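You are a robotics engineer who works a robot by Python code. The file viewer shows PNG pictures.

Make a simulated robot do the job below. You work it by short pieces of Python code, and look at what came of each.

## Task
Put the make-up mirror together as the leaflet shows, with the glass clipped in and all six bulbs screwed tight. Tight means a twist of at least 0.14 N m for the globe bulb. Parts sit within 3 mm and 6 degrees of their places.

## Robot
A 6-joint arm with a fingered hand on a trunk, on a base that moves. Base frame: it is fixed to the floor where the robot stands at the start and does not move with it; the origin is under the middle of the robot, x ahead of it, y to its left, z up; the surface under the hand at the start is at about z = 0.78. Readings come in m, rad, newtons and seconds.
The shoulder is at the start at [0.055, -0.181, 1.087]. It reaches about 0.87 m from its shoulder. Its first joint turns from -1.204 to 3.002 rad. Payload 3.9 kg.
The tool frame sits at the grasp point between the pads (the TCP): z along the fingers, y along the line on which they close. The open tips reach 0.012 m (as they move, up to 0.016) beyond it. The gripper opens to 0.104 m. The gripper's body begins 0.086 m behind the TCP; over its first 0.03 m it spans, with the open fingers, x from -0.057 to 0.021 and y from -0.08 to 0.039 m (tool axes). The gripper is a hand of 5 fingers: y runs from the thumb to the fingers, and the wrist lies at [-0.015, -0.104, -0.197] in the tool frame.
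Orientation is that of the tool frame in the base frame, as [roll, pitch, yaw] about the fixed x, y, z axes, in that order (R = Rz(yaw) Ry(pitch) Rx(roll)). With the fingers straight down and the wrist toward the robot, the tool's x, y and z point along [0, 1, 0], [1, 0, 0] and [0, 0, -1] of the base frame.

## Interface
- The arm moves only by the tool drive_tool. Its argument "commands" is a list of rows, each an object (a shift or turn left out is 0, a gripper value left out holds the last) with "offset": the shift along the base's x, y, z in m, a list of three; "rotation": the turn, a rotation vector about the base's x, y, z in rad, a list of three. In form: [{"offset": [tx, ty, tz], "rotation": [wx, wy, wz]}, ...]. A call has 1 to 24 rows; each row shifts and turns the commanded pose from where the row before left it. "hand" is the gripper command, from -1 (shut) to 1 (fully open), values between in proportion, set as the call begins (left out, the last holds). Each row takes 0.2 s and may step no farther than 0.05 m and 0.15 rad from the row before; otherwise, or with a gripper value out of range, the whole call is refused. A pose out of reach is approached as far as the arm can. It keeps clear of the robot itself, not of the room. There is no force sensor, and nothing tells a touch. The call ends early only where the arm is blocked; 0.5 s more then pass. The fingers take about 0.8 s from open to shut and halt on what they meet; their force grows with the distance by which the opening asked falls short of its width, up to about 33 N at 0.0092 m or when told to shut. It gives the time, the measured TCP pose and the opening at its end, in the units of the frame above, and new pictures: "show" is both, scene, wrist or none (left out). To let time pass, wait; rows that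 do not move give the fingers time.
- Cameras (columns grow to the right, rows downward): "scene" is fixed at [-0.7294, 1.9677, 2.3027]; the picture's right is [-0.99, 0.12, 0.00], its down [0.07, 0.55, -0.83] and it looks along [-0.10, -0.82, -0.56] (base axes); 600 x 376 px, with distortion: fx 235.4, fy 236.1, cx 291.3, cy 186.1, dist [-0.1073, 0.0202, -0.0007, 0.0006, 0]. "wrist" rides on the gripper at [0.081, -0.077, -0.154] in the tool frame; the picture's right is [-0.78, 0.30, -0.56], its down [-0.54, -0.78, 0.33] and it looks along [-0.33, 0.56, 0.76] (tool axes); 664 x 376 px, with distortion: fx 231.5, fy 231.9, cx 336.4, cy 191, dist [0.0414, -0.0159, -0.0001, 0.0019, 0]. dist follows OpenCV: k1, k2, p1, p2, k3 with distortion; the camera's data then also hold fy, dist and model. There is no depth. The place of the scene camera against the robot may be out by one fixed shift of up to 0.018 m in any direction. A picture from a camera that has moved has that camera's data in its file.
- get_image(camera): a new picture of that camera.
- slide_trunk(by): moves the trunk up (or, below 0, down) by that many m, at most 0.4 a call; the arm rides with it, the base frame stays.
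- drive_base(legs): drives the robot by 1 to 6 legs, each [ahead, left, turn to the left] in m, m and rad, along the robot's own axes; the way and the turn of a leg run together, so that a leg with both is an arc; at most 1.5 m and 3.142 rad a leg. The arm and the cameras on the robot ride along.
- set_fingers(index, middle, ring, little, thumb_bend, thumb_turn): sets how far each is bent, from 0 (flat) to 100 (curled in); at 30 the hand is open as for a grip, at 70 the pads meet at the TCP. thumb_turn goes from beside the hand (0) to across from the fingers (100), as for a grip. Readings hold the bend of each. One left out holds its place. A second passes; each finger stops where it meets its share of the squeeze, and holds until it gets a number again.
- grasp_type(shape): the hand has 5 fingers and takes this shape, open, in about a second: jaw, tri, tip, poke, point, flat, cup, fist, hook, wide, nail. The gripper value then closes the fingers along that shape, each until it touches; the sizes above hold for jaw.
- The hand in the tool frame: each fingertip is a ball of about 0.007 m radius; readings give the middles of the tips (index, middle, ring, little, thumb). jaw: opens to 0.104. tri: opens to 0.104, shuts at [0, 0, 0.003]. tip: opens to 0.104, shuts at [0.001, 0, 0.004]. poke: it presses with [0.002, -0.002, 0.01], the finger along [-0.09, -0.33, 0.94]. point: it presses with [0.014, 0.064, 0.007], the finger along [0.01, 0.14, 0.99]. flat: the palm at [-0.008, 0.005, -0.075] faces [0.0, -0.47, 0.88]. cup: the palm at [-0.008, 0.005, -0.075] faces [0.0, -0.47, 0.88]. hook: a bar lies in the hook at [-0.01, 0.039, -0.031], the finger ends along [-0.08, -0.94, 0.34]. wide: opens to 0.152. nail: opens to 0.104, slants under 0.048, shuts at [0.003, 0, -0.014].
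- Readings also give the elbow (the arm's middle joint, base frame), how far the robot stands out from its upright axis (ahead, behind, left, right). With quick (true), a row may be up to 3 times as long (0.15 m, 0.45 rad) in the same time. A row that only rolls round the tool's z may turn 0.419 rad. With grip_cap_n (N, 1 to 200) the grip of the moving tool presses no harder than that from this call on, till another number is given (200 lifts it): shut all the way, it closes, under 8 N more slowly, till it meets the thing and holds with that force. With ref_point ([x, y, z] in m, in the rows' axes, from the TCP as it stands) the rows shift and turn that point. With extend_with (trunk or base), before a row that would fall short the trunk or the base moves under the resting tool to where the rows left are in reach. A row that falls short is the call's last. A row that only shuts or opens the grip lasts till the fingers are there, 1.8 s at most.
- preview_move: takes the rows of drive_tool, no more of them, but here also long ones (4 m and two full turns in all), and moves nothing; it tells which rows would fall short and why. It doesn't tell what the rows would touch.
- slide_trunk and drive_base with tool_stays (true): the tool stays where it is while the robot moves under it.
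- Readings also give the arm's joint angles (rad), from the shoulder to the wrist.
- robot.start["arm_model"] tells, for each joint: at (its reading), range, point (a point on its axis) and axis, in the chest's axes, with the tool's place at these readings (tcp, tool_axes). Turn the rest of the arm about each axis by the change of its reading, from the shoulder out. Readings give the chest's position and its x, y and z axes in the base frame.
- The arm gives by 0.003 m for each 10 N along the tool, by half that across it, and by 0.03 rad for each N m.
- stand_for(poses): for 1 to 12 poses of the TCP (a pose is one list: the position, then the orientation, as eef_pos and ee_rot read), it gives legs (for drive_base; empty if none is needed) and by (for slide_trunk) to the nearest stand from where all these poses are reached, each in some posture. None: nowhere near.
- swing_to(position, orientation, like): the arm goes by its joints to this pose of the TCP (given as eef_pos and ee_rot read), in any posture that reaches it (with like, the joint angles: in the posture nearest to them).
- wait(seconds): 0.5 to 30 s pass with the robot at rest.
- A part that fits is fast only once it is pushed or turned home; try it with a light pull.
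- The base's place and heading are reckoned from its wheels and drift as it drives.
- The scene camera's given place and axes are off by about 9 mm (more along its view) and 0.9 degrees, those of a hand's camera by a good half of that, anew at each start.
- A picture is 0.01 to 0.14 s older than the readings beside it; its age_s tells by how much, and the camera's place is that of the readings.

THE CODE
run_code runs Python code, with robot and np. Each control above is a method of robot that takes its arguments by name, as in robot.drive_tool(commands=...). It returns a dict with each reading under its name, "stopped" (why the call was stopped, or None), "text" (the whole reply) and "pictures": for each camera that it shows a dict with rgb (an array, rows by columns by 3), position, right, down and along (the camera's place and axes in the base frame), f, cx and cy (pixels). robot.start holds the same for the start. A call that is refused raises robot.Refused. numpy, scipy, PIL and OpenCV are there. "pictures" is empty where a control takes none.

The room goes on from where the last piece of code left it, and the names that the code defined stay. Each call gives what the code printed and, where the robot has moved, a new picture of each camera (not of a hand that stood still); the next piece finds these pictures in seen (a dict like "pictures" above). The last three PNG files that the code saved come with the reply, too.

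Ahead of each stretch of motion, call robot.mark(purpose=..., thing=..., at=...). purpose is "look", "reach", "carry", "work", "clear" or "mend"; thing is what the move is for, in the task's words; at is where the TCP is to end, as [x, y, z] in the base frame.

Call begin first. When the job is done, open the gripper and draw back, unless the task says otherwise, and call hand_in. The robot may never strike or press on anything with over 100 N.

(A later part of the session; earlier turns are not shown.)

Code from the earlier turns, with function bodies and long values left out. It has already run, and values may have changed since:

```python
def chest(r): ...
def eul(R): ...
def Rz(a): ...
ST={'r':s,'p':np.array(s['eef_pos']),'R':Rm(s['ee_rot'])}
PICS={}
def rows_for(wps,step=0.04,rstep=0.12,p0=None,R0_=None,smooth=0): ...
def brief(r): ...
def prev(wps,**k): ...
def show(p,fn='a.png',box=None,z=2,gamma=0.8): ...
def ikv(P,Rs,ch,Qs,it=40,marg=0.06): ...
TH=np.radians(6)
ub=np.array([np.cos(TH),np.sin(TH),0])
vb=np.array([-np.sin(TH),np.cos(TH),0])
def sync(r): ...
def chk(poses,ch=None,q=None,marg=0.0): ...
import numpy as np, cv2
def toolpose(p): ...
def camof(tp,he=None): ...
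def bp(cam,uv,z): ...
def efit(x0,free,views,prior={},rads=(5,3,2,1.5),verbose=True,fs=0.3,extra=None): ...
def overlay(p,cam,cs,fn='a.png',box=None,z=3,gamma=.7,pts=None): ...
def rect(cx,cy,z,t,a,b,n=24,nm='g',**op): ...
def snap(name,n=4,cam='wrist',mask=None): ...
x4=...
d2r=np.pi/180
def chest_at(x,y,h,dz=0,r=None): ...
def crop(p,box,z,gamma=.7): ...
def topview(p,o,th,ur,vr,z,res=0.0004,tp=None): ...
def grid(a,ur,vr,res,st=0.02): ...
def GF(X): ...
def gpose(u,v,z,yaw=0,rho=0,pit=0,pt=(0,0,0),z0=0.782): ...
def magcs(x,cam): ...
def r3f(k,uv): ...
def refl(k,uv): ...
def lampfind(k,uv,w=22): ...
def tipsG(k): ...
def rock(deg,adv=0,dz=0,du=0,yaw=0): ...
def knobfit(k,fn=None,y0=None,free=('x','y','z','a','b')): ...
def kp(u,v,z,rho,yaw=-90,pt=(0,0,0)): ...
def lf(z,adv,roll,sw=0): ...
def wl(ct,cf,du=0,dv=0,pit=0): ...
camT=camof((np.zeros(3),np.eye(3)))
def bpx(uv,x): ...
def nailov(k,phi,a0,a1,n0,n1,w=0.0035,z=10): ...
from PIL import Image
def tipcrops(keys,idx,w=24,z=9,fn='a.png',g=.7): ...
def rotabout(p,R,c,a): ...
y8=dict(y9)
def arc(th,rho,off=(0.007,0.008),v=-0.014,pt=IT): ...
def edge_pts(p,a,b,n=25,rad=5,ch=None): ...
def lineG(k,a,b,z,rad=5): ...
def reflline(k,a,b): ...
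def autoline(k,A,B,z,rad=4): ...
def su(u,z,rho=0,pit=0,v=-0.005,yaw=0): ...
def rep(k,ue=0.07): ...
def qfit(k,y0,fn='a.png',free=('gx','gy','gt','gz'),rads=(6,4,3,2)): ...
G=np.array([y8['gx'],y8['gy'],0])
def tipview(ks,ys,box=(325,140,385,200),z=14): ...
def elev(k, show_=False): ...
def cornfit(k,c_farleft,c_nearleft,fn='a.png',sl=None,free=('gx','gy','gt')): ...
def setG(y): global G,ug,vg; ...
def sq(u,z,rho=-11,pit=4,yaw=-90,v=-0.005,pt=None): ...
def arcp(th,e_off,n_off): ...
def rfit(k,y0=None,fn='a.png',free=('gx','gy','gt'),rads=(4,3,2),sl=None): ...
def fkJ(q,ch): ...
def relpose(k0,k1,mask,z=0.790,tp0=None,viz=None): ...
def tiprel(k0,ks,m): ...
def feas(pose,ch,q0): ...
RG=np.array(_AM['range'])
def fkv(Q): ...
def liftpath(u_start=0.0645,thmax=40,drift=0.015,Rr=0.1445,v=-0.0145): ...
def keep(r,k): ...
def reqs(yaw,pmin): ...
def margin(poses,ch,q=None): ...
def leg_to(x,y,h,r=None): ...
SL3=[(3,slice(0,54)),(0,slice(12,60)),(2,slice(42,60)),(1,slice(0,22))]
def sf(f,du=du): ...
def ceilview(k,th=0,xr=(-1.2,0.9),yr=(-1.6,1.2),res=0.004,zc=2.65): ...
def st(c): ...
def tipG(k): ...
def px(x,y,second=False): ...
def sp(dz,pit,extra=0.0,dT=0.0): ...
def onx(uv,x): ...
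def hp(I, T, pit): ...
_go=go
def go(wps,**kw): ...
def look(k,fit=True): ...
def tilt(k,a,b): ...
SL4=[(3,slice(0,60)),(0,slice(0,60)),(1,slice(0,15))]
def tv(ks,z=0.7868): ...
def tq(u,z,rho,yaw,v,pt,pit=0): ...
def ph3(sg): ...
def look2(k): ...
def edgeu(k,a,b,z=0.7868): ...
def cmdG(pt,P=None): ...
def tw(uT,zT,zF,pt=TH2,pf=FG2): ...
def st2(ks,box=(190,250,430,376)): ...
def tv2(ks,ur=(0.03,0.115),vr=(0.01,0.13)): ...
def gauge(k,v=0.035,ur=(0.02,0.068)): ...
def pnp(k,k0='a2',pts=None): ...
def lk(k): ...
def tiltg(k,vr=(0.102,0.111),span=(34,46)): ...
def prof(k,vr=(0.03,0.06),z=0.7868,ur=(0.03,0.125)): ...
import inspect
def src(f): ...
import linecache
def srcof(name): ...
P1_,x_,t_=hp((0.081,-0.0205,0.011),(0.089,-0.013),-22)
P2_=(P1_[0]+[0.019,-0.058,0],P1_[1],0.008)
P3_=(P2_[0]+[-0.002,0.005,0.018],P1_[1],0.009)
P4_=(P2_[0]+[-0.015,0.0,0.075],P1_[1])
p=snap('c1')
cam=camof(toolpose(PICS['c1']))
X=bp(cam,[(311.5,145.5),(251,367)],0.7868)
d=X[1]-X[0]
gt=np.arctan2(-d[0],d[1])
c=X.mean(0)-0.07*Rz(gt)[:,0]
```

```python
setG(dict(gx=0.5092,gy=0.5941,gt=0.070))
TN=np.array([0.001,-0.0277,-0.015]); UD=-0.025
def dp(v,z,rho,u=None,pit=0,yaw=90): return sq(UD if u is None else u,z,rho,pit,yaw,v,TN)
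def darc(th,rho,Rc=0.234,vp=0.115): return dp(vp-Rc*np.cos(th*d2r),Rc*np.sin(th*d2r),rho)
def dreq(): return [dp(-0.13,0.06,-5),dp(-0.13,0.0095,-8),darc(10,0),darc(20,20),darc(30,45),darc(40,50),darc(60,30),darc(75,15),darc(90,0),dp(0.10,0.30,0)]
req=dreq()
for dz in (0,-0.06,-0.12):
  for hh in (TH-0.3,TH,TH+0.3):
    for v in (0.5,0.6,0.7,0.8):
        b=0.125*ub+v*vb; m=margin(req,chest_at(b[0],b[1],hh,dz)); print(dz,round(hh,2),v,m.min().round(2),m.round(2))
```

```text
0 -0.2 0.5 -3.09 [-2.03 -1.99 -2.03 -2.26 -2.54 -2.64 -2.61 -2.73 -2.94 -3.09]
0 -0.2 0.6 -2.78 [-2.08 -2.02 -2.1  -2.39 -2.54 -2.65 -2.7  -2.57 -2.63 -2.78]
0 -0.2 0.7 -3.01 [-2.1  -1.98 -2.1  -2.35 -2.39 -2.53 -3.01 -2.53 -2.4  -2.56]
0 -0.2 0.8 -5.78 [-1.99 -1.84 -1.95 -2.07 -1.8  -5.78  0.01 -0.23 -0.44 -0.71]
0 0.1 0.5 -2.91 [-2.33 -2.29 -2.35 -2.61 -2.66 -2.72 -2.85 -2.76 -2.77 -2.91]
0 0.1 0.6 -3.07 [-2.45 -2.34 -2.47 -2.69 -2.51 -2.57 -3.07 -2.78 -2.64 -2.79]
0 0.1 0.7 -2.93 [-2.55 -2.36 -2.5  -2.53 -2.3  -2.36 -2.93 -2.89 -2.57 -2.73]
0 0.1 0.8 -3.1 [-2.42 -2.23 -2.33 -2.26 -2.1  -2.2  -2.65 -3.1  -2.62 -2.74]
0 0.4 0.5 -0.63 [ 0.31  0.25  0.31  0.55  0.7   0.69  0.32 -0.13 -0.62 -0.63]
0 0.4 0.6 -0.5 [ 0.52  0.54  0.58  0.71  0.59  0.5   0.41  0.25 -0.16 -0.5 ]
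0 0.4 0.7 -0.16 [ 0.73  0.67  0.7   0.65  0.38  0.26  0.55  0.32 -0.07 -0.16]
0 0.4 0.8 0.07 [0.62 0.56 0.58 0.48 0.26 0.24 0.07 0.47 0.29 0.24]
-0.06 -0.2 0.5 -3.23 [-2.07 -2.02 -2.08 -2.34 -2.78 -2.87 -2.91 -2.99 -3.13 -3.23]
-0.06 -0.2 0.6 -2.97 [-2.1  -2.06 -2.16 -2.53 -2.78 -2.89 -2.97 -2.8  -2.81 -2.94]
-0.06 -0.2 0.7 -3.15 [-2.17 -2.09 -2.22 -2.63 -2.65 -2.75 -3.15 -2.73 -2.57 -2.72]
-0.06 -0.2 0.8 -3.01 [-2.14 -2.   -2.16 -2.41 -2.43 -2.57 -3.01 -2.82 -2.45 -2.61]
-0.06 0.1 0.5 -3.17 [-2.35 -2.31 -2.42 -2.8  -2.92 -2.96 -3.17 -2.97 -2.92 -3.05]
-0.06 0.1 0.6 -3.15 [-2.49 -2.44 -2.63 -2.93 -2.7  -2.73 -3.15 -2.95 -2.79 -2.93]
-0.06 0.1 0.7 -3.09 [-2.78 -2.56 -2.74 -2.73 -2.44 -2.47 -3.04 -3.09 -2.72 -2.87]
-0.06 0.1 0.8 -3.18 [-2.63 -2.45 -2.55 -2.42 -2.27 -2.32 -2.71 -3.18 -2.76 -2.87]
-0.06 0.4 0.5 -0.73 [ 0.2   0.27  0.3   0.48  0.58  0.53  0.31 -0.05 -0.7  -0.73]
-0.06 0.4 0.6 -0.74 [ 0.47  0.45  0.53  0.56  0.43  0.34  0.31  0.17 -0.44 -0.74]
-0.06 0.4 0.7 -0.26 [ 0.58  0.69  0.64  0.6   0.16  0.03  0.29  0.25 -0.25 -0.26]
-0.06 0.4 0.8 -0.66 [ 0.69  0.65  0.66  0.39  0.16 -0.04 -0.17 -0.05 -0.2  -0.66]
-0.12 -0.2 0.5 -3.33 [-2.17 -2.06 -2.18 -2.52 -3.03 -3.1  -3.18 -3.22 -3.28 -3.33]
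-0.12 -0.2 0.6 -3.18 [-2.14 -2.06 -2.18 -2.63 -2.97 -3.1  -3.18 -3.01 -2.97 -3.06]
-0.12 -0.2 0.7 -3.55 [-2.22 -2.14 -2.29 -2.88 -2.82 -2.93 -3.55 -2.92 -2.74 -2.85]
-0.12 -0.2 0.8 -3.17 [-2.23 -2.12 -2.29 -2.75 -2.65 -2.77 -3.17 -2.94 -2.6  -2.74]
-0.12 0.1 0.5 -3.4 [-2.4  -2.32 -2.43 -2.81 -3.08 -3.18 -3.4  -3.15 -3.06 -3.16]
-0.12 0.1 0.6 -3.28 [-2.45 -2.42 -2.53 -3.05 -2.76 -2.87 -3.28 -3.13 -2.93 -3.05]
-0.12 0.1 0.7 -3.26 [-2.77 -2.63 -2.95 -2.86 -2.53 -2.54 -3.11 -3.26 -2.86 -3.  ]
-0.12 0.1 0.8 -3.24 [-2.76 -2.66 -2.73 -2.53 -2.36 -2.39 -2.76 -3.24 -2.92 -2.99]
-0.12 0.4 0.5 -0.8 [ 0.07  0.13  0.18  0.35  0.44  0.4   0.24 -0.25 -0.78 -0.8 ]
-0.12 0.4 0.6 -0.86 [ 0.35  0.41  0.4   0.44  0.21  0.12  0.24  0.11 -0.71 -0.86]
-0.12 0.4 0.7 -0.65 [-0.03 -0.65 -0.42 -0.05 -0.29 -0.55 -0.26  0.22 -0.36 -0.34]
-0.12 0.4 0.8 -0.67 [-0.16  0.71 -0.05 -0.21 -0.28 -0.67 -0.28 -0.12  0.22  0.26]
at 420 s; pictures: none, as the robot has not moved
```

```python
for k in ('f2','h2','k4','g4','w0','m1'): 
    r=PICS[k].get('r',{}); print(k,r.get('joint angles'),r.get('robot x, y, heading'),r.get('chest position'),r.get("joints allow a turn about the tool's z of"))
print(RG)
q90=np.array(PICS['f2']['r']['joint angles'])
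for dz in (0.03,-0.05,-0.12):
  for hh in (TH-0.3,TH,TH+0.3):
    for v in (0.5,0.6,0.7,0.8):
        b=0.125*ub+v*vb; m=margin(req,chest_at(b[0],b[1],hh,dz),q90); print(dz,round(hh,2),v,m.min().round(2),m.round(2))
```

```text
f2 [0.642, 0.478, 0.0, 1.213, 0.972, -1.78, -1.403] [0.0219, 0.7048, 0.121] [0.0048, 0.6978, 1.2152] [4.189, -0.698]
h2 [0.677, 0.384, 0.0, 1.159, 0.948, -1.899, -1.632] [0.0514, 0.6677, 0.115] [0.0357, 0.6622, 1.2151] [4.014, -0.175]
k4 [0.546, -0.168, 0.0, 1.269, -0.752, -1.696, 1.405] [0.0514, 0.6676, 0.115] [0.0365, 0.6632, 1.2148] [0.698, -3.665]
g4 [0.204, -0.026, 0.0, 1.827, -0.031, -1.339, -0.009] [0.0218, 0.7048, 0.121] [0.0009, 0.6995, 1.2155] [0.0, -1.745]
w0 [0.607, 1.189, 0.0, 1.827, 1.147, -1.459, 0.237] [0.0021, -0.0021, 0.002] [0.0192, -0.0047, 1.0942] None
m1 [1.189, -0.075, 0.0, 1.527, -0.009, -1.887, -0.065] [0.0021, -0.0021, 0.002] [0.0199, -0.0021, 1.0927] [1.396, -0.873]
[[-1.1519  2.9671]
 [-0.4014  2.5656]
 [ 0.      0.    ]
 [ 0.0349  2.5133]
 [-2.8623  2.8623]
 [-2.0071  2.0071]
 [-3.002   3.002 ]]
0.03 -0.2 0.5 -4.05 [-0.26 -0.16 -0.15 -0.16 -0.02 -0.06 -0.63 -1.96 -4.05 -3.7 ]
0.03 -0.2 0.6 -3.0 [-0.08 -0.08 -0.06  0.06  0.17  0.16 -0.15 -0.8  -2.37 -3.  ]
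0.03 -0.2 0.7 -6.88 [ 0.12  0.11  0.14  0.18  0.04 -6.88 -6.75 -6.41 -6.16 -5.81]
0.03 -0.2 0.8 -0.6 [ 0.21 -0.1  -0.02 -0.37 -0.23 -0.14  0.03 -0.16 -0.31 -0.6 ]
0.03 0.1 0.5 -1.86 [-0.04 -0.04 -0.02  0.14  0.28  0.25 -0.11 -0.71 -1.75 -1.86]
0.03 0.1 0.6 -0.89 [ 0.22  0.19  0.23  0.36  0.38  0.41  0.24 -0.15 -0.84 -0.89]
0.03 0.1 0.7 -0.54 [ 0.31  0.41  0.36  0.34  0.24  0.28  0.37  0.08 -0.22 -0.54]
0.03 0.1 0.8 -4.74 [ 0.34  0.35  0.36  0.24 -0.05 -1.94 -3.79 -4.58 -4.74 -3.76]
0.03 0.4 0.5 -0.57 [ 0.3   0.25  0.3   0.51  0.65  0.64  0.31 -0.11 -0.56 -0.57]
0.03 0.4 0.6 -0.36 [ 0.55  0.53  0.61  0.7   0.6   0.57  0.47  0.3  -0.02 -0.36]
0.03 0.4 0.7 -0.1 [ 0.69  0.61  0.65  0.6   0.46  0.36  0.61  0.37  0.03 -0.1 ]
0.03 0.4 0.8 0.17 [0.58 0.5  0.53 0.43 0.17 0.25 0.29 0.5  0.33 0.26]
-0.05 -0.2 0.5 -4.18 [-0.51 -0.45 -0.42 -0.22 -0.06 -0.1  -0.82 -3.44 -4.18 -3.58]
-0.05 -0.2 0.6 -3.29 [-0.13 -0.13 -0.1   0.04  0.14  0.16 -0.11 -0.98 -3.26 -3.29]
-0.05 -0.2 0.7 -1.24 [ 0.03  0.1   0.07  0.04  0.06  0.09 -0.03 -0.42 -1.24 -1.17]
-0.05 -0.2 0.8 -6.09 [ 0.07  0.23  0.11  0.02 -0.13 -1.19 -4.94 -5.14 -6.09 -5.87]
-0.05 0.1 0.5 -2.18 [-0.09 -0.09 -0.06  0.13  0.31  0.27 -0.16 -0.87 -2.1  -2.18]
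-0.05 0.1 0.6 -1.06 [ 0.07  0.19  0.15  0.29  0.45  0.49  0.23 -0.25 -1.05 -1.06]
-0.05 0.1 0.7 -0.82 [ 0.16  0.23  0.22  0.32  0.34  0.39  0.38 -0.03 -0.58 -0.82]
-0.05 0.1 0.8 -0.51 [ 0.22  0.29  0.25  0.23  0.09  0.16  0.38  0.18 -0.45 -0.51]
-0.05 0.4 0.5 -0.71 [ 0.22  0.27  0.33  0.5   0.61  0.56  0.33 -0.15 -0.69 -0.71]
-0.05 0.4 0.6 -0.71 [ 0.49  0.47  0.56  0.58  0.46  0.37  0.32  0.18 -0.4  -0.71]
-0.05 0.4 0.7 -0.24 [ 0.61  0.7   0.67  0.65  0.2   0.07  0.36  0.26 -0.22 -0.24]
-0.05 0.4 0.8 -0.69 [ 0.68  0.64  0.65  0.45  0.2   0.03 -0.16 -0.04 -0.21 -0.69]
-0.12 -0.2 0.5 -4.03 [-0.71 -0.66 -0.61 -0.16 -0.08 -0.13 -0.9  -4.03 -3.9  -3.86]
-0.12 -0.2 0.6 -3.43 [-0.27 -0.03 -0.18 -0.13  0.13  0.17 -0.21 -1.02 -3.38 -3.43]
-0.12 -0.2 0.7 -1.33 [-0.27 -0.05 -0.17 -0.09  0.08  0.13 -0.07 -0.55 -1.33 -1.09]
-0.12 -0.2 0.8 -0.92 [-0.17  0.03 -0.1  -0.14 -0.15 -0.06 -0.05 -0.4  -0.86 -0.92]
-0.12 0.1 0.5 -2.39 [-0.22 -0.13 -0.08  0.1   0.34  0.29 -0.18 -0.95 -2.39 -2.04]
-0.12 0.1 0.6 -1.18 [-0.16  0.   -0.    0.25  0.51  0.56  0.19 -0.43 -1.18 -1.06]
-0.12 0.1 0.7 -0.89 [ 0.06  0.1   0.13  0.32  0.42  0.48  0.38 -0.12 -0.84 -0.89]
-0.12 0.1 0.8 -0.58 [ 0.15  0.18  0.19  0.23  0.18  0.25  0.4   0.15 -0.57 -0.58]
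-0.12 0.4 0.5 -0.8 [ 0.07  0.13  0.18  0.35  0.44  0.4   0.24 -0.25 -0.78 -0.8 ]
-0.12 0.4 0.6 -0.86 [ 0.35  0.41  0.4   0.44  0.21  0.12  0.24  0.11 -0.71 -0.86]
-0.12 0.4 0.7 -0.65 [-0.03 -0.65 -0.42 -0.05 -0.29 -0.55 -0.26  0.22 -0.36 -0.34]
-0.12 0.4 0.8 -0.67 [-0.16  0.23 -0.05 -0.21 -0.28 -0.67 -0.28 -0.12  0.22  0.26]
at 420 s; pictures: none, as the robot has not moved
```

```python
out=[]
for hh in (TH+0.3,TH+0.45,TH+0.6):
  for u in (0.06,0.12):
    for v in (0.7,0.78,0.86,0.94):
        b=u*ub+v*vb; m=margin(req,chest_at(b[0],b[1],hh,0),q90); out.append((m.min().round(2),round(hh,2),u,v,m.round(2)))
for o in sorted(out,key=lambda o:-o[0])[:10]: print(o)
b=np.array(ST['r']['robot x, y, heading']); print(b@np.c_[ub,vb], ST['r']['stands out'])
print(np.array(ST['p'])@np.c_[ub,vb])
```

```text
(np.float64(0.21), np.float64(0.4), 0.12, 0.78, array([0.64, 0.58, 0.6 , 0.51, 0.32, 0.24, 0.21, 0.43, 0.28, 0.25]))
(np.float64(0.16), np.float64(0.55), 0.06, 0.7, array([0.65, 0.58, 0.61, 0.54, 0.3 , 0.16, 0.32, 0.48, 0.24, 0.22]))
(np.float64(0.09), np.float64(0.4), 0.06, 0.78, array([0.51, 0.43, 0.46, 0.37, 0.09, 0.2 , 0.63, 0.65, 0.18, 0.15]))
(np.float64(-0.12), np.float64(0.4), 0.06, 0.7, array([ 0.54,  0.53,  0.57,  0.52,  0.38,  0.43,  0.72,  0.48,  0.03, -0.12]))
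(np.float64(-0.16), np.float64(0.4), 0.12, 0.7, array([ 0.73,  0.66,  0.69,  0.64,  0.4 ,  0.28,  0.57,  0.34, -0.06, -0.16]))
(np.float64(-0.16), np.float64(0.55), 0.06, 0.78, array([ 0.55,  0.48,  0.5 ,  0.4 ,  0.18,  0.21, -0.16,  0.23,  0.44,  0.39]))
(np.float64(-0.44), np.float64(0.55), 0.06, 0.86, array([ 0.39,  0.3 ,  0.33,  0.06, -0.44, -0.14, -0.25, -0.24, -0.02, -0.19]))
(np.float64(-0.51), np.float64(0.4), 0.06, 0.86, array([ 0.34,  0.22,  0.27, -0.04, -0.27, -0.51,  0.5 ,  0.7 ,  0.4 ,  0.4 ]))
(np.float64(-0.55), np.float64(0.4), 0.06, 0.94, array([-0.1 , -0.27, -0.25, -0.49, -0.55, -0.43,  0.23,  0.58,  0.58,  0.6 ]))
(np.float64(-0.58), np.float64(0.4), 0.12, 0.94, array([ 0.28,  0.11,  0.18, -0.35, -0.39, -0.58,  0.17, -0.14, -0.07, -0.26]))
[0.3602 1.1183] [0.545, 0.311, 0.284, 0.487]
[0.6396 0.5534]
at 420 s; pictures: none, as the robot has not moved
```

```python
b=0.11*ub+0.76*vb; hh=0.42; leg=leg_to(b[0],b[1],hh); print(b,leg)
bx,by,bh=ST['r']['robot x, y, heading']
# pose to hold before the drive, so that after the drive it stands over the glass
tgt=gpose(0.0,-0.09,0.15,45)
pre=(np.array([bx,by,0])+Rz(bh-hh)@(tgt[0]-[b[0],b[1],0]),Rz(bh-hh)@tgt[1]); print(pre[0],eul(pre[1]))
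mid=(ST['p']+[-0.02,0,0.05],ST['R'])
prev([mid,pre],rstep=0.14)
chk([pre]); chk([tgt,dp(-0.135,0.05,-5)],chest_at(b[0],b[1],hh,0),[0.5,0.3,0,1.5,0.3,-1.5,-0.5])
```

```text
[0.03   0.7673 0.    ] [-0.24111288977245182, -0.37548736378870673, 0.708]
[0.4391 0.6342 0.932 ] [3.1416 0.     1.7182]
15 would fall short: row 12, 13, 14, 15 (row 12: the arm can't take that pose from this posture; short by 0.003 m and 0.035 rad; no clear posture reaches the last pose from here; it does with the base -0.071 m ahead and 0.071 to the left; it does with the tool turned by [-0.035, 0.262, 0.0] rad about the base axes; with extend_with the robot looks for a place from which the rows are in reach)
fingertips at the last pose, as now bent (base frame): [[0.509, 0.656, 0.935], [0.43, 0.624, 0.982], [0.43, 0.609, 0.987], [0.432, 0.599, 0.992], [0.369, 0.625, 0.938]]
[0.439 0.634 0.932] [-0.83  1.93  0.    1.71  2.86 -0.21 -1.41] FAIL 0.053
[0.515 0.504 0.932] [-0.39  1.23  0.    1.94  1.37 -0.74 -0.25] FAIL 0.061
[0.49  0.483 0.818] [-0.19  0.98  0.    1.56  1.54 -1.23 -1.39] OK
at 420 s; pictures: scene, wrist
```

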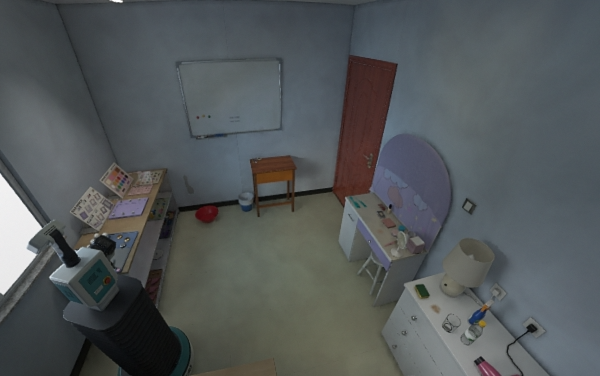

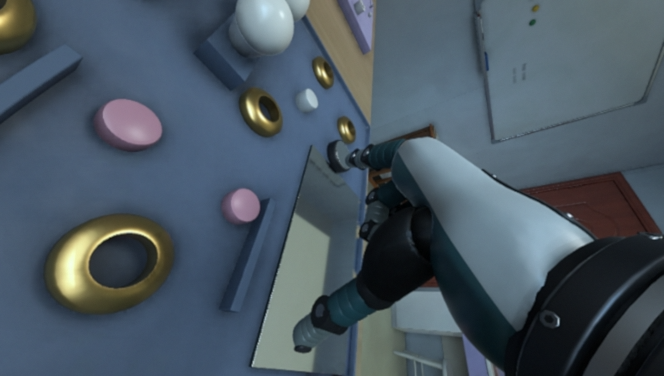

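```python
def dense(wps,step=0.03,rstep=0.1):
    rows,P,RR=rows_for(wps[1:],step,rstep,p0=wps[0][0],R0_=wps[0][1]); return list(zip(P,RR))
def walk(wps,ch,q):
    ms=[];Qs=[]
    for p,R in dense(wps):
        Q,e=ikv([p],[R],ch,q,it=25,marg=0.0); dq=np.abs(Q[0]-q).max(); q=Q[0]; Qs.append(q)
        ms.append(-e[0]*5-0.01 if e[0]>1e-3 else min(q[1]+0.17,(q[3]-0.3)/2,2.007-abs(q[5]),2.86-abs(q[4]),3-abs(q[6]),2.51-q[3],abs(q[5])-0.3))
    return np.array(ms),np.array(Qs)
def dreq(): return [gpose(0.0,-0.09,0.15,20),dp(-0.13,0.06,-5),dp(-0.13,0.0095,-8),darc(10,0),darc(20,20),darc(30,45),darc(40,50),darc(50,40),dp(0.0,0.225,20),dp(0.01,0.24,0),dp(-0.01,0.30,0)]
req=dreq(); out=[]
for hh in (TH,TH+0.15,TH+0.3):
  for u in (0.04,0.12):
    for v in (0.55,0.62,0.69):
      for dz in (0,-0.08):
        b=u*ub+v*vb; m,Q=walk(req,chest_at(b[0],b[1],hh,dz),np.array([0.3,0.3,0,1.7,0.3,-1.4,-0.3])); out.append((m.min().round(2),round(hh,2),u,v,dz,int(m.argmin()),len(m),Q[0].round(2),Q[9].round(2)))
for o in sorted(out,key=lambda o:-o[0])[:12]: print(o)
```

```text
(np.float64(0.24), np.float64(0.4), 0.12, 0.69, 0, 41, 42, array([-0.58,  1.17,  0.  ,  2.22,  0.44, -0.82,  0.83]), array([-0.34,  1.  ,  0.  ,  1.95,  1.28, -0.95, -0.68]))
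(np.float64(0.16), np.float64(0.4), 0.04, 0.69, 0, 41, 42, array([-0.08,  0.76,  0.  ,  1.98,  0.61, -1.16,  0.29]), array([ 0.05,  0.76,  0.  ,  1.65,  1.19, -1.27, -0.86]))
(np.float64(0.05), np.float64(0.4), 0.04, 0.69, -0.08, 41, 42, array([-0.08,  1.03,  0.  ,  2.12,  0.77, -1.2 ,  0.49]), array([ 0.04,  0.95,  0.  ,  1.82,  1.33, -1.28, -0.68]))
(np.float64(0.03), np.float64(0.4), 0.12, 0.62, 0, 39, 42, array([-0.2 ,  0.47,  0.  ,  2.26,  0.32, -1.36,  0.28]), array([-0.19,  0.67,  0.  ,  2.02,  0.99, -1.24, -0.62]))
(np.float64(-0.02), np.float64(0.25), 0.12, 0.69, 0, 39, 42, array([-0.11,  0.55,  0.  ,  2.16,  0.5 , -1.31,  0.14]), array([-0.02,  0.63,  0.  ,  1.86,  1.08, -1.37, -0.85]))
(np.float64(-0.02), np.float64(0.4), 0.04, 0.62, 0, 41, 42, array([ 0.06,  0.42,  0.  ,  2.  ,  0.37, -1.38,  0.16]), array([ 0.11,  0.55,  0.  ,  1.72,  0.96, -1.38, -0.78]))
(np.float64(-0.12), np.float64(0.4), 0.12, 0.62, -0.08, 38, 42, array([-0.12,  0.69,  0.  ,  2.42,  0.49, -1.52,  0.49]), array([-0.21,  0.96,  0.  ,  2.2 ,  1.15, -1.17, -0.39]))
(np.float64(-0.14), np.float64(0.25), 0.04, 0.69, 0, 41, 42, array([ 0.18,  0.41,  0.  ,  1.87,  0.48, -1.37, -0.03]), array([ 0.29,  0.48,  0.  ,  1.52,  0.97, -1.49, -1.  ]))
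(np.float64(-0.16), np.float64(0.25), 0.12, 0.69, -0.08, 38, 42, array([-0.04,  0.76,  0.  ,  2.31,  0.66, -1.43,  0.34]), array([-0.01,  0.83,  0.  ,  2.03,  1.23, -1.39, -0.65]))
(np.float64(-0.18), np.float64(0.4), 0.04, 0.55, 0, 41, 42, array([ 0.16,  0.11,  0.  ,  1.96,  0.11, -1.47,  0.03]), array([ 0.18,  0.32,  0.  ,  1.73,  0.74, -1.48, -0.76]))
(np.float64(-0.21), np.float64(0.4), 0.04, 0.62, -0.08, 41, 42, array([ 0.17,  0.52,  0.  ,  2.14,  0.47, -1.59,  0.25]), array([ 0.14,  0.68,  0.  ,  1.9 ,  1.07, -1.47, -0.6 ]))
(np.float64(-0.23), np.float64(0.1), 0.04, 0.55, 0, 41, 42, array([ 0.35, -0.29,  0.  ,  1.7 , -0.09, -1.43, -0.32]), array([ 0.43, -0.08,  0.  ,  1.45,  0.45, -1.6 , -1.07]))
at 420 s; pictures: none, as the robot has not moved
```

```python
b=0.05*ub+0.68*vb; hh=0.40; leg=leg_to(b[0],b[1],hh); print(b,leg)
tgt=gpose(0.0,-0.10,0.15,10)
pre=(np.array([bx,by,0])+Rz(bh-hh)@(tgt[0]-[b[0],b[1],0]),Rz(bh-hh)@tgt[1]); print(pre[0],eul(pre[1]))
mid=(ST['p']+[-0.01,0,0.04],ST['R'])
prev([mid,pre],rstep=0.14)
m,Q=walk([(ST['p'],ST['R']),mid,pre],chest(ST['r']),np.array(ST['r']['joint angles'])); print(m.round(2),Q[-1].round(2))
m,Q=walk([tgt]+req[1:],chest_at(b[0],b[1],hh,0),Q[-1]); print(m.round(2))
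# base path clearance
for f in np.linspace(0,1,9):
    ps=leg[2]*f+1e-9; V=np.array([[np.sin(ps),-(1-np.cos(ps))],[1-np.cos(ps),np.sin(ps)]])/ps; d=Rz(bh)[:2,:2]@V@(np.array(leg[:2])*f)+[bx,by]
    uu,vv=d@ub[:2],d@vb[:2]; h=np.array([*d,0])+Rz(ps)@(pre[0]-[bx,by,0]); print(round(uu,3),round(vv,3),round(np.hypot(max(0.458-uu,0),max(vv-0.689,0)),3),h.round(3))
```

```text
[-0.0214  0.6815  0.    ] [-0.2942211372817092, -0.46192023811720284, 0.688]
[0.5377 0.6639 0.932 ] [3.1416 0.     1.1273]
11 every row is in reach
fingertips at the last pose, as now bent (base frame): [[0.608, 0.644, 0.934], [0.525, 0.662, 0.981], [0.517, 0.649, 0.986], [0.513, 0.64, 0.991], [0.475, 0.696, 0.938]]
[0.26 0.27 0.28 0.29 0.3  0.31 0.33 0.36 0.39 0.43 0.48 0.53 0.58 0.54 0.51 0.48] [-0.1   0.69  0.    2.03  0.43 -1.24  0.46]
[0.48 0.5  0.52 0.54 0.57 0.6  0.63 0.67 0.71 0.73 0.7  0.68 0.63 0.57 0.5  0.52 0.52 0.54 0.54 0.55 0.55 0.53 0.52 0.5  0.47 0.44 0.41 0.38 0.41 0.44 0.53
 0.6  0.65 0.7  0.68 0.61 0.52 0.41 0.29 0.17 0.16 0.15 0.15]
0.36 1.118 0.44 [0.538 0.664 0.932]
0.306 1.077 0.416 [0.529 0.644 0.932]
0.255 1.031 0.397 [0.521 0.624 0.932]
0.209 0.98 0.383 [0.516 0.602 0.932]
0.167 0.926 0.375 [0.512 0.581 0.932]
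0.13 0.869 0.374 [0.51  0.559 0.932]
0.098 0.808 0.379 [0.51  0.537 0.932]
0.071 0.745 0.391 [0.512 0.516 0.932]
0.05 0.68 0.408 [0.516 0.494 0.932]
at 420 s; pictures: scene, wrist
```

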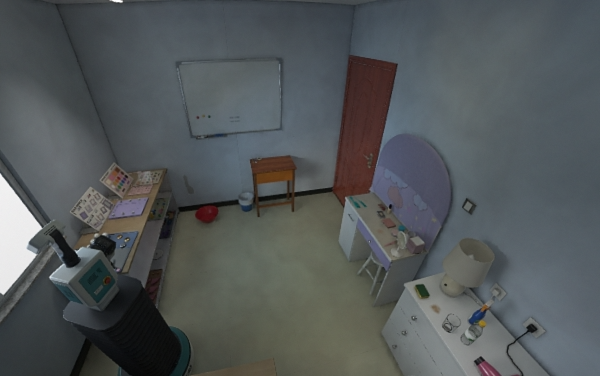

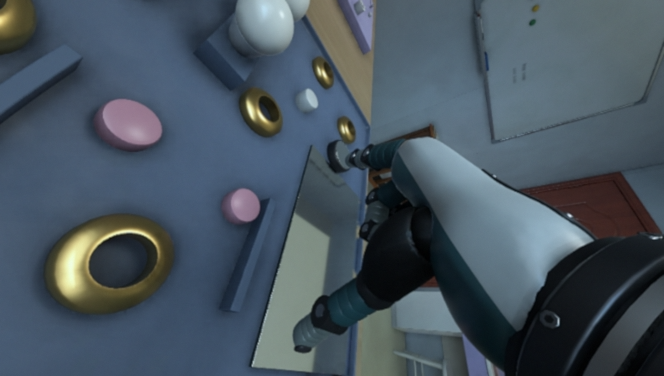

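```python
robot.mark(purpose='mend',thing='glass: thumb nail to its right edge',at=[float(a) for a in dp(-0.13,0.0095,-5)[0]])
go([mid,pre],rstep=0.14)
r=robot.drive_base(legs=[leg]); sync(r); print(r['text'].split('time:')[0],r['robot x, y, heading'],r['stopped']); brief(r)
r=robot.grasp_type(shape='nail'); ST['r']=r
p=snap('c2'); show(p,'a.png',z=2)
```

```text
t 423.1 pos [0.5395, 0.663, 0.9327] rot [3.135, -0.001, 1.124] gap 0.1274 q [-0.096, 0.67, 0.0, 2.042, 0.41, -1.251, 0.459] stopped None
  err mm [ 1.8 -0.9  0.7] rad [-0.002 -0.006 -0.003]
 [-0.0164, 0.702, 0.41] None
t 427.8 pos [0.5321, 0.5191, 0.9341] rot [3.137, 0.0, 1.825] gap 0.1274 q [-0.094, 0.668, 0.0, 2.04, 0.41, -1.251, 0.459] stopped None
c2 5 tcp [0.5332 0.5191 0.9321] err mm [ 1.0631  0.0178 -1.9656] rot err [ 0.0047  0.0022 -0.0043]
at 429 s; pictures: scene, wrist, a.png
```

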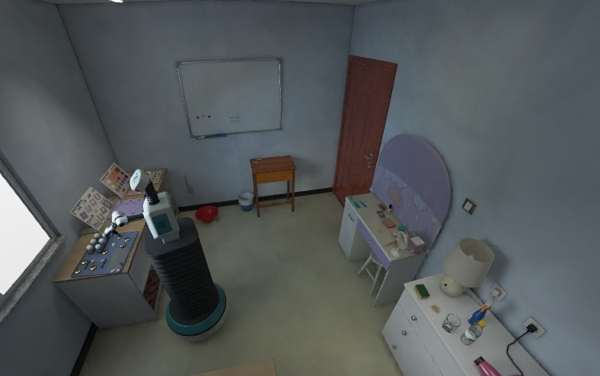

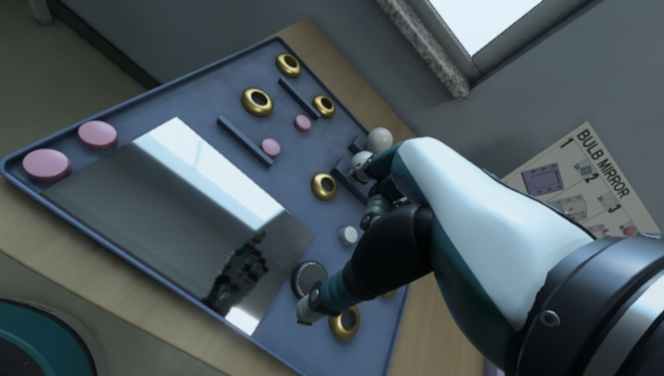

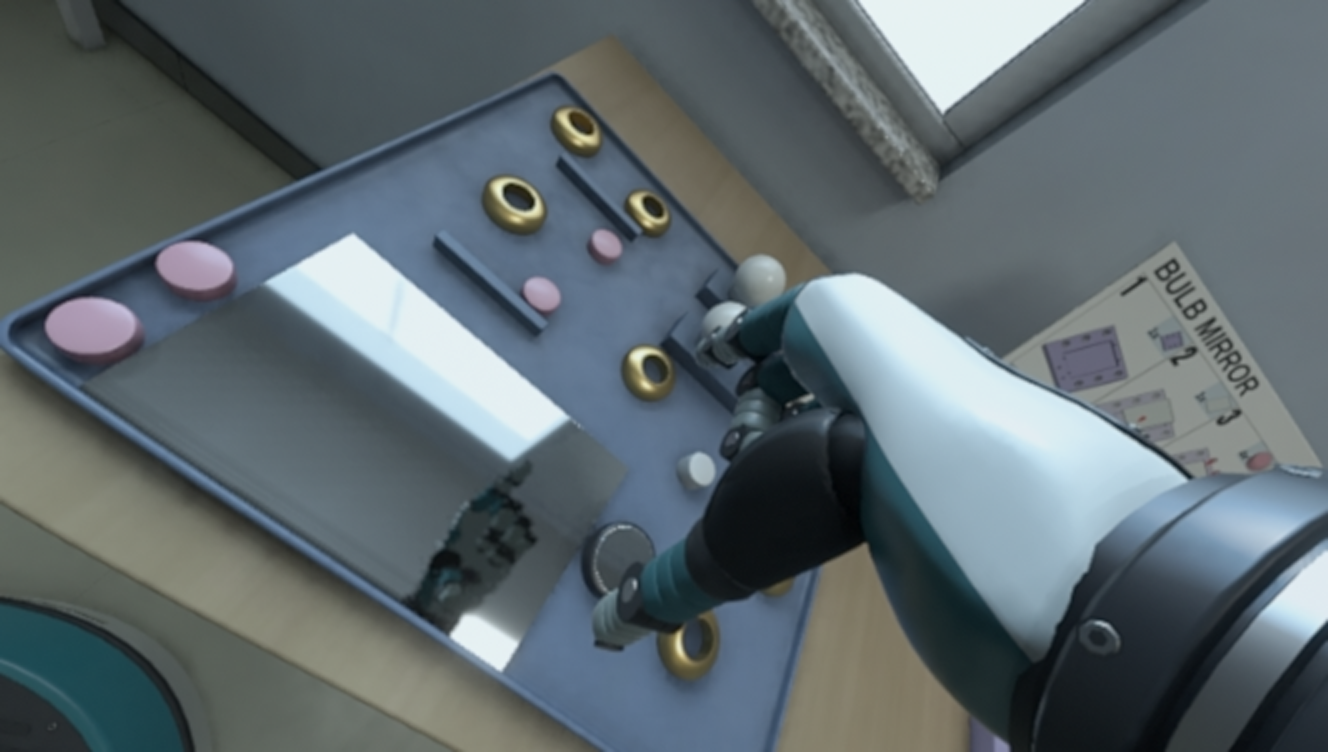

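```python
cam=camof(toolpose(PICS['c2']))
X=bp(cam,[(176.5,117),(313,234),(251,335),(42,191)],0.7868); print(GF(X).round(4), np.linalg.norm(X[0]-X[1]),np.linalg.norm(X[1]-X[2]))
def gfit3(k,y0,sl,fn='a.png',box=None,z=2,rads=(6,4,2),free=('gx','gy','gt')):
    cam=camof(toolpose(PICS[k]))
    def f(x):
        g=rect(x['gx'],x['gy'],x['gz'],x['gt'],.0699,.1147,60); return cam,[(g[i][0],g[i][1][s],g[i][2][s],dict()) for i,s in sl]
    y=efit(dict(y0),list(free),[(PICS[k],f)],rads=rads)
    if fn: overlay(PICS[k],cam,f(y)[1],fn,box=box,z=z)
    return y
g=rect(y8['gx'],y8['gy'],y8['gz'],y8['gt'],.0699,.1147,60); print([(c[0],GF(c[1][[0,-1]])[:,:2].round(3).tolist()) for c in g])
c=X[[0,2]].mean(0); d=X[0]-X[1]
y=gfit3('c2',dict(gx=c[0],gy=c[1],gz=0.7868,gt=np.arctan2(-d[0],d[1])),[(i,slice(0,60)) for i in range(4)],rads=(3,2))
```

```text
[[ 0.0747  0.1208  0.7868]
 [ 0.0732 -0.1068  0.7868]
 [-0.0644 -0.1086  0.7868]
 [-0.0613  0.1219  0.7868]] 0.22766850508983083 0.1376050651439588
[('g0', [[0.064, 0.115], [-0.064, 0.115]]), ('g1', [[-0.07, 0.106], [-0.07, -0.106]]), ('g2', [[-0.064, -0.115], [0.064, -0.115]]), ('g3', [[0.07, -0.106], [0.07, 0.106]])]
n 226 med|r| 0.178 rms 0.462
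  gx=513.58(0.06) gy=601.58(0.09) gt=68.04(0.82)
at 429 s; pictures: a.png
```

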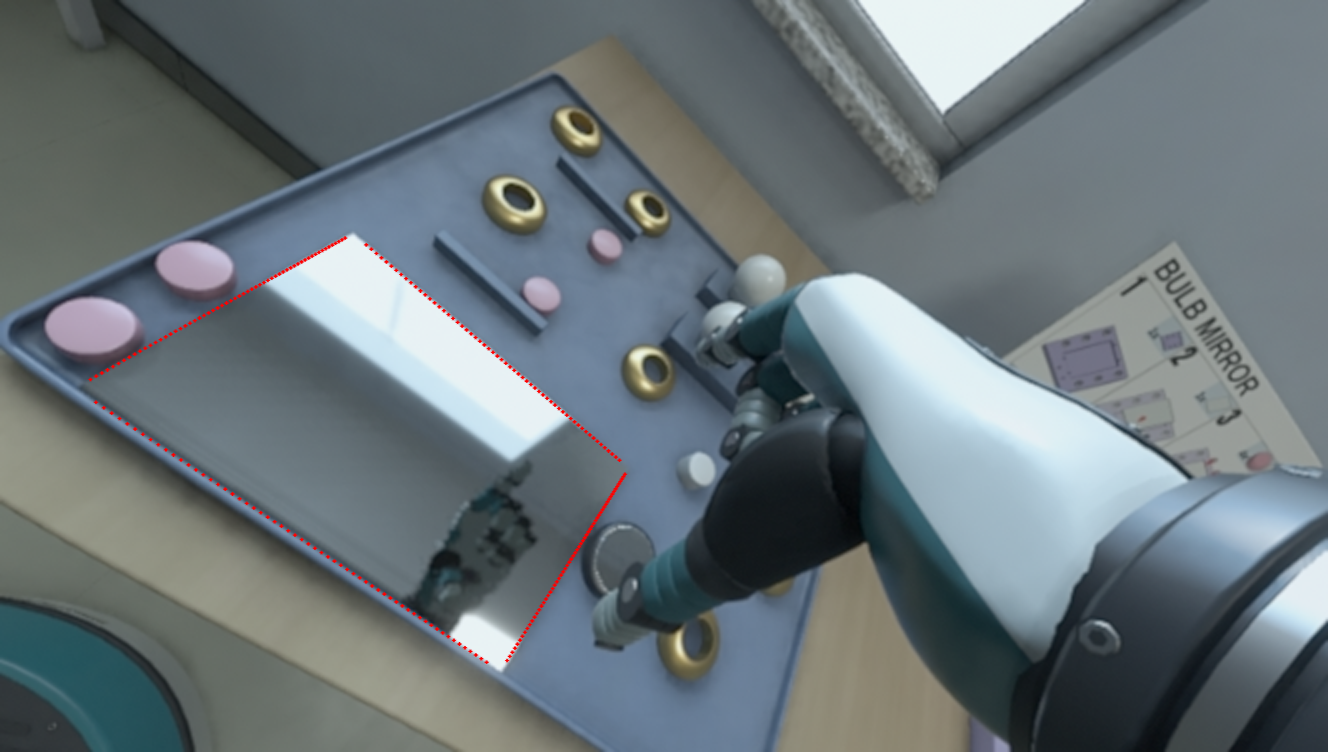

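```python
setG(dict(gx=0.5138,gy=0.6015,gt=0.068)); OFF=np.zeros(3)
hov=dp(-0.134,0.034,-5)
go([dp(-0.134,0.07,-5),hov],rstep=0.15,hand=-0.2,smooth=2)
r=robot.set_fingers(index=95); ST['r']=r; print(r['fingertips'],r['bend'])
p=snap('c3'); print(tipG('c3')); show(p,'a.png',z=2); show(p,'b.png',box=(270,170,420,320),z=7)
```

```text
t 431.5 pos [0.4972, 0.4921, 0.7983] rot [-3.056, -0.001, -3.076] gap 0.042 q [0.12, 0.644, 0.0, 1.442, 1.18, -1.442, -1.339] stopped None
  err mm [ 0.  -0.3 -1.8] rad [ 0.002  0.001 -0.002]
[[0.0049, -0.0074, -0.0368], [-0.0087, -0.0039, -0.047], [-0.0242, -0.0064, -0.0558], [-0.0352, -0.0077, -0.0621], [0.0019, -0.0294, -0.0143]] [88.0, 93.0, 95.0, 96.0, 42.0, 100.0]
c3 5 tcp [0.4958 0.4922 0.7974] err mm [-1.4219 -0.2086 -2.7879] rot err [-0.0013  0.0049 -0.0039]
[array([ -30.2, -111.9,   51.2]), array([ -27.4, -135.8,   30.7])]
at 433 s; pictures: scene, wrist, a.png, b.png
```

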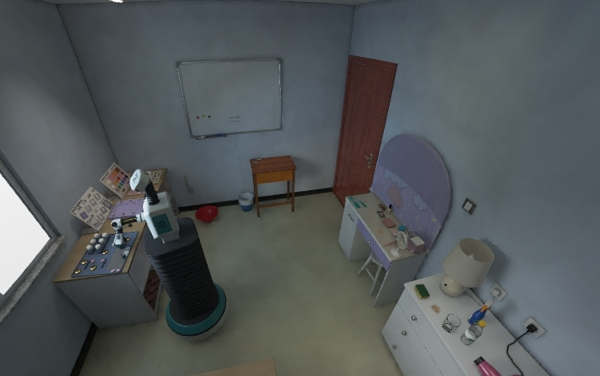

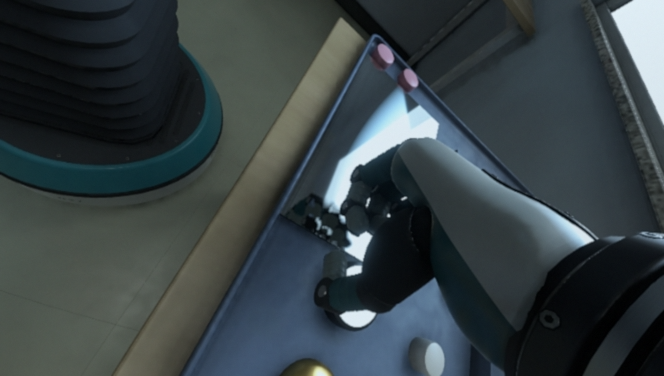

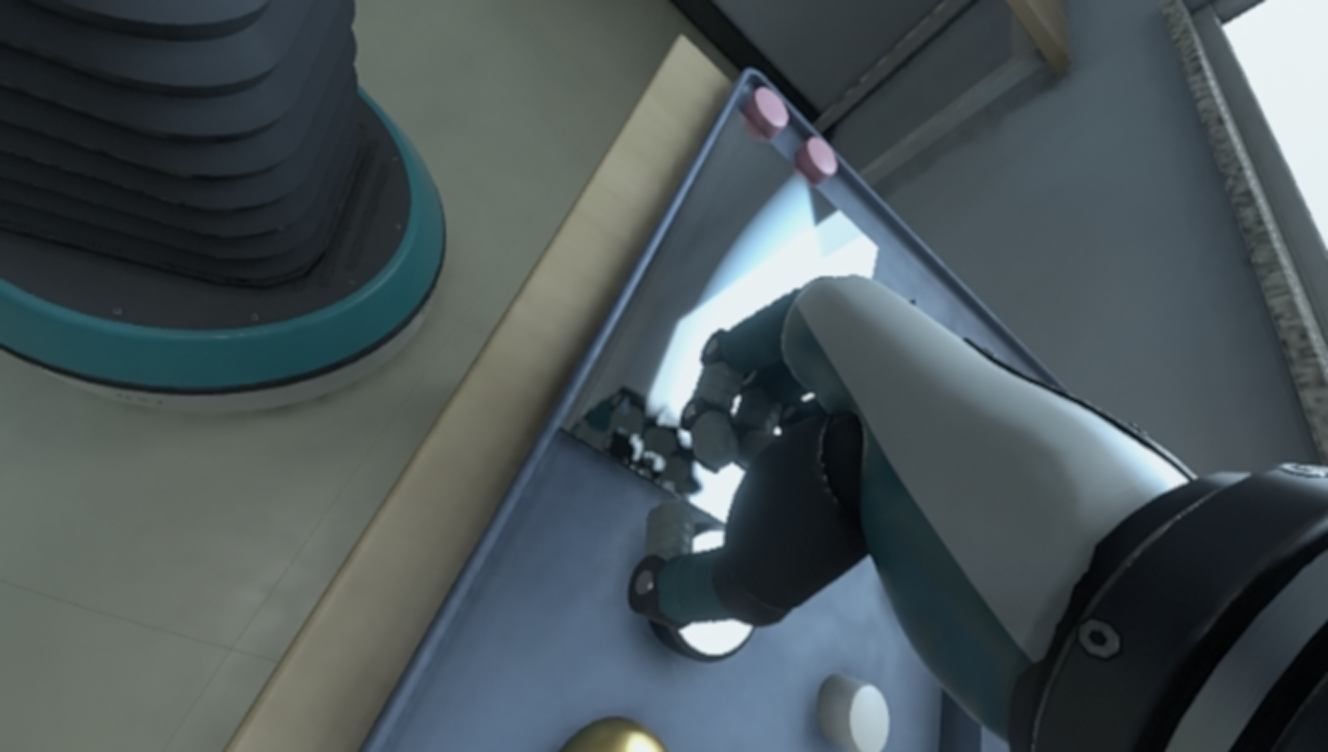

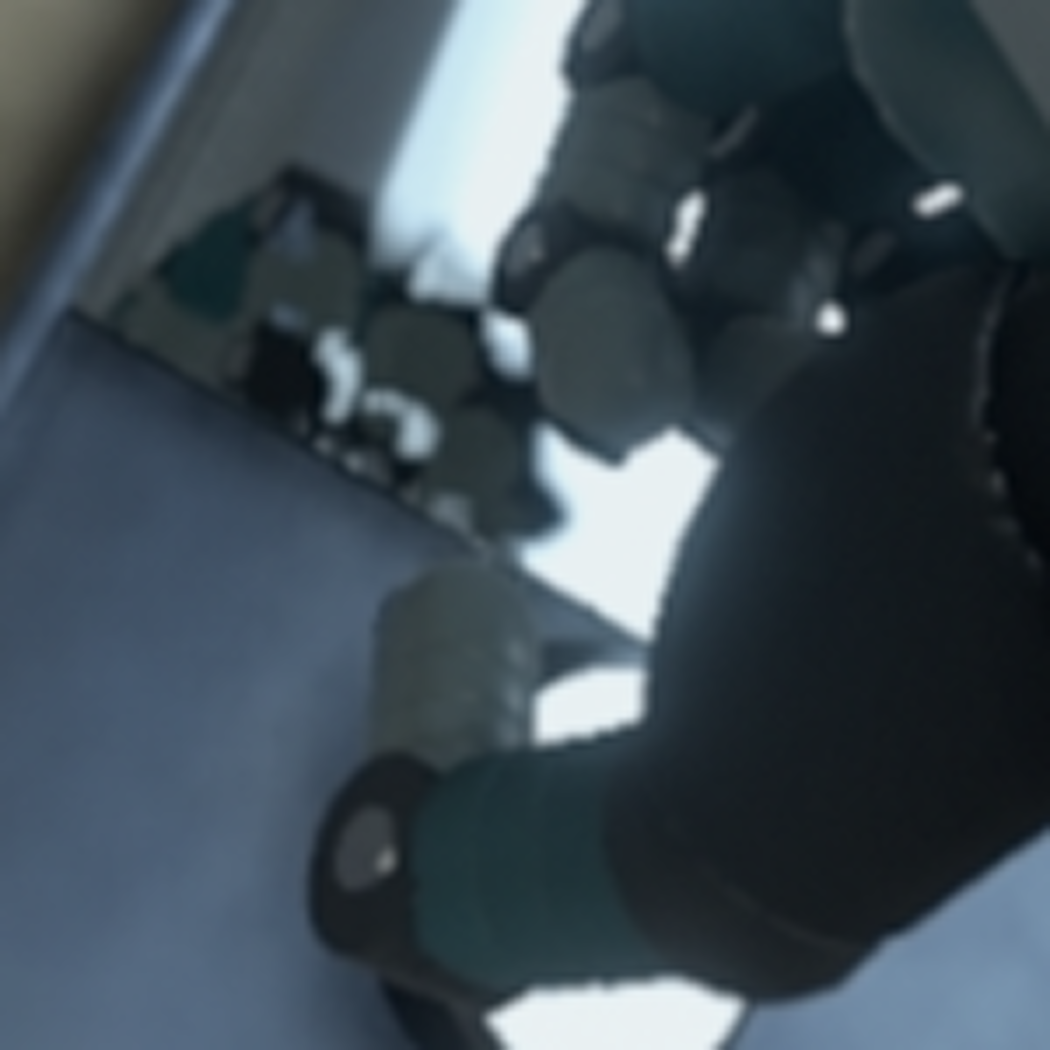

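```python
cam=camT
for nm,uv,x in [('PIP',(355.2,173.1),0.0125),('DIP',(344.5,205),0.012),('IP',(321.7,290.6),0.010)]: print(nm,onx(uv,x).round(1))
p=PICS['c3']; cam=camof(toolpose(p))
print(edgeu('c3',(282,215),(330,243)), edgeu('c3',(345,252),(361,261)))
print(GF(bp(cam,[(353,318)],0.796)))
ur=(-0.09,0.07);vr=(-0.2,-0.06)
Image.fromarray(grid(topview(p,G,y8['gt'],ur,vr,0.7868,res=0.0002),ur,vr,0.0002,0.01)).save('a.png')
Image.fromarray(grid(topview(PICS['c2'],G,y8['gt'],(-0.1,0.15),(-0.26,0.17),0.795,res=0.0004),(-0.1,0.15),(-0.26,0.17),0.0004,0.02)).save('b.png')
```

```text
PIP [ 12.5  39.4 -22. ]
DIP [ 12.    8.2 -21.7]
IP [ 10.  -52.5 -26. ]
[[ -67.9 -117.2  786.8]
 [ -21.7 -117.3  786.8]] [[  -5.4 -117.   786.8]
 [  12.5 -117.1  786.8]]
[[ 0.014  -0.1612  0.796 ]]
at 433 s; pictures: a.png, b.png
```

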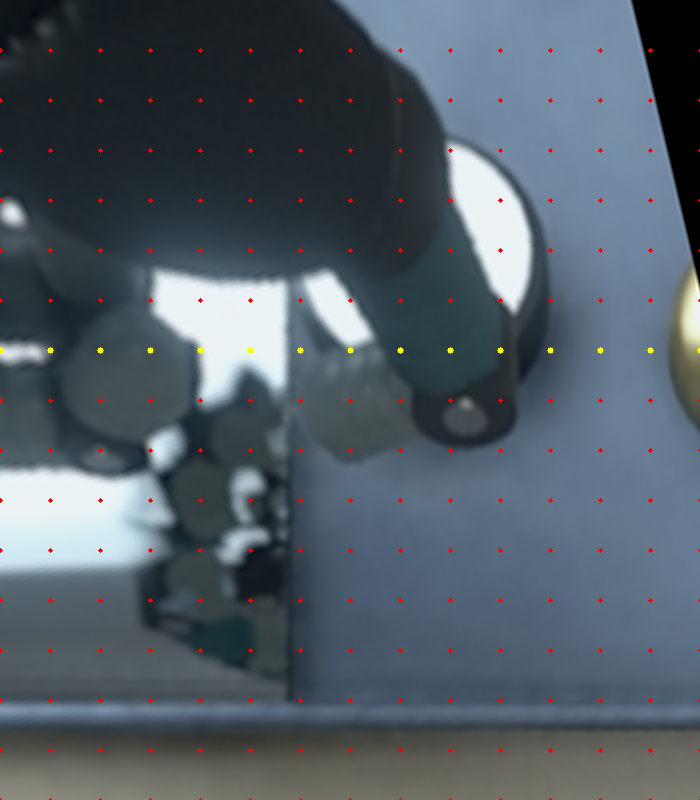

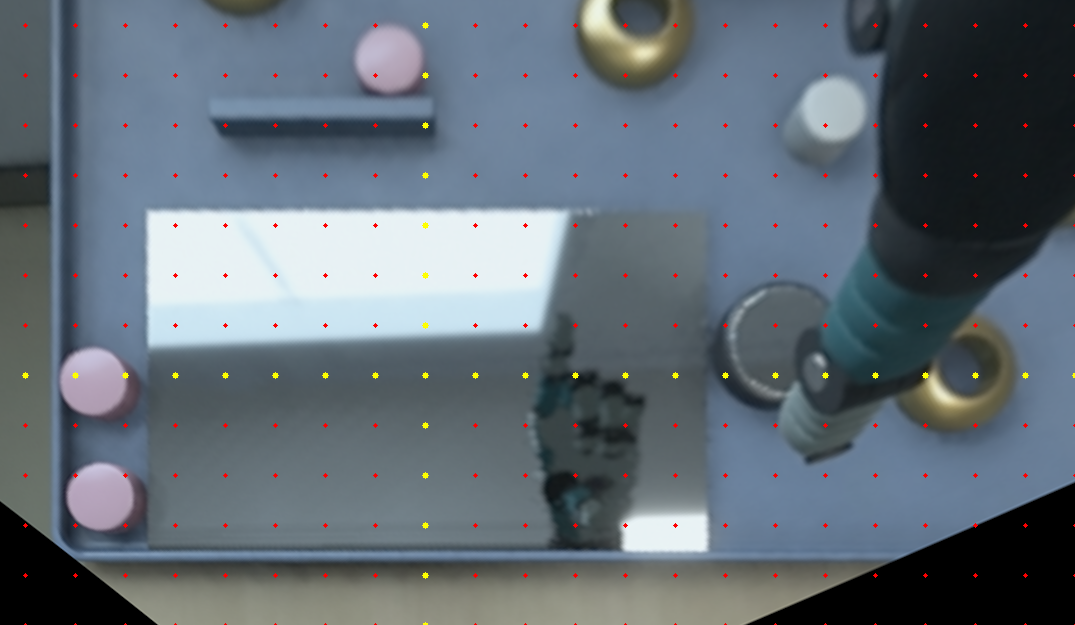

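```python
setG(dict(gx=0.5138+0.0021*np.sin(.068),gy=0.6015-0.0021,gt=0.068))
OFF=np.array([-0.001,-0.0002,-0.0016]); TN=np.array([0.0015,-0.0294,-0.0143]); UD=-0.031
robot.mark(purpose='work',thing='glass: slide the thumb nail under its right edge',at=[float(a) for a in dp(-0.112,0.0075,-0.5)[0]])
go([dp(-0.129,0.014,-0.5)+(0.012,),dp(-0.127,0.0072,-0.5)+(0.004,)])
def lk3(k,box=(280,190,400,300),z=8,n=6,fn='a.png',gamma=.55):
    snap(k,n=n); r=PICS[k]['r']; print('ft',(np.array(r['fingertips'])[[0,4]]*1000).round(1).tolist(),'bend',r['bend'],'tips',[a.tolist() for a in tipG(k)])
    Image.fromarray(crop(PICS[k],box,z,gamma)).save(fn)
lk3('c4',box=(250,140,400,310),z=6)
```

```text
t 433.9 pos [0.4931, 0.4993, 0.7767] rot [-3.134, 0.001, -3.075] gap 0.0231 q [0.127, 0.63, 0.0, 1.344, 1.257, -1.395, -1.438] stopped None
  err mm [ 0.9 -0.8 -1. ] rad [ 0.001 -0.001 -0.001]
c4 7 tcp [0.4919 0.4972 0.7749] err mm [-0.2131 -2.8765 -2.8918] rot err [-0.0001  0.0031 -0.0049]
ft [[5.2, -12.2, -48.6], [1.9, -29.4, -14.3]] bend [95.0, 93.0, 95.0, 96.0, 42.0, 100.0] tips [[-34.0, -112.2, 40.1], [-30.9, -129.7, 5.9]]
at 434 s; pictures: scene, wrist, a.png
```

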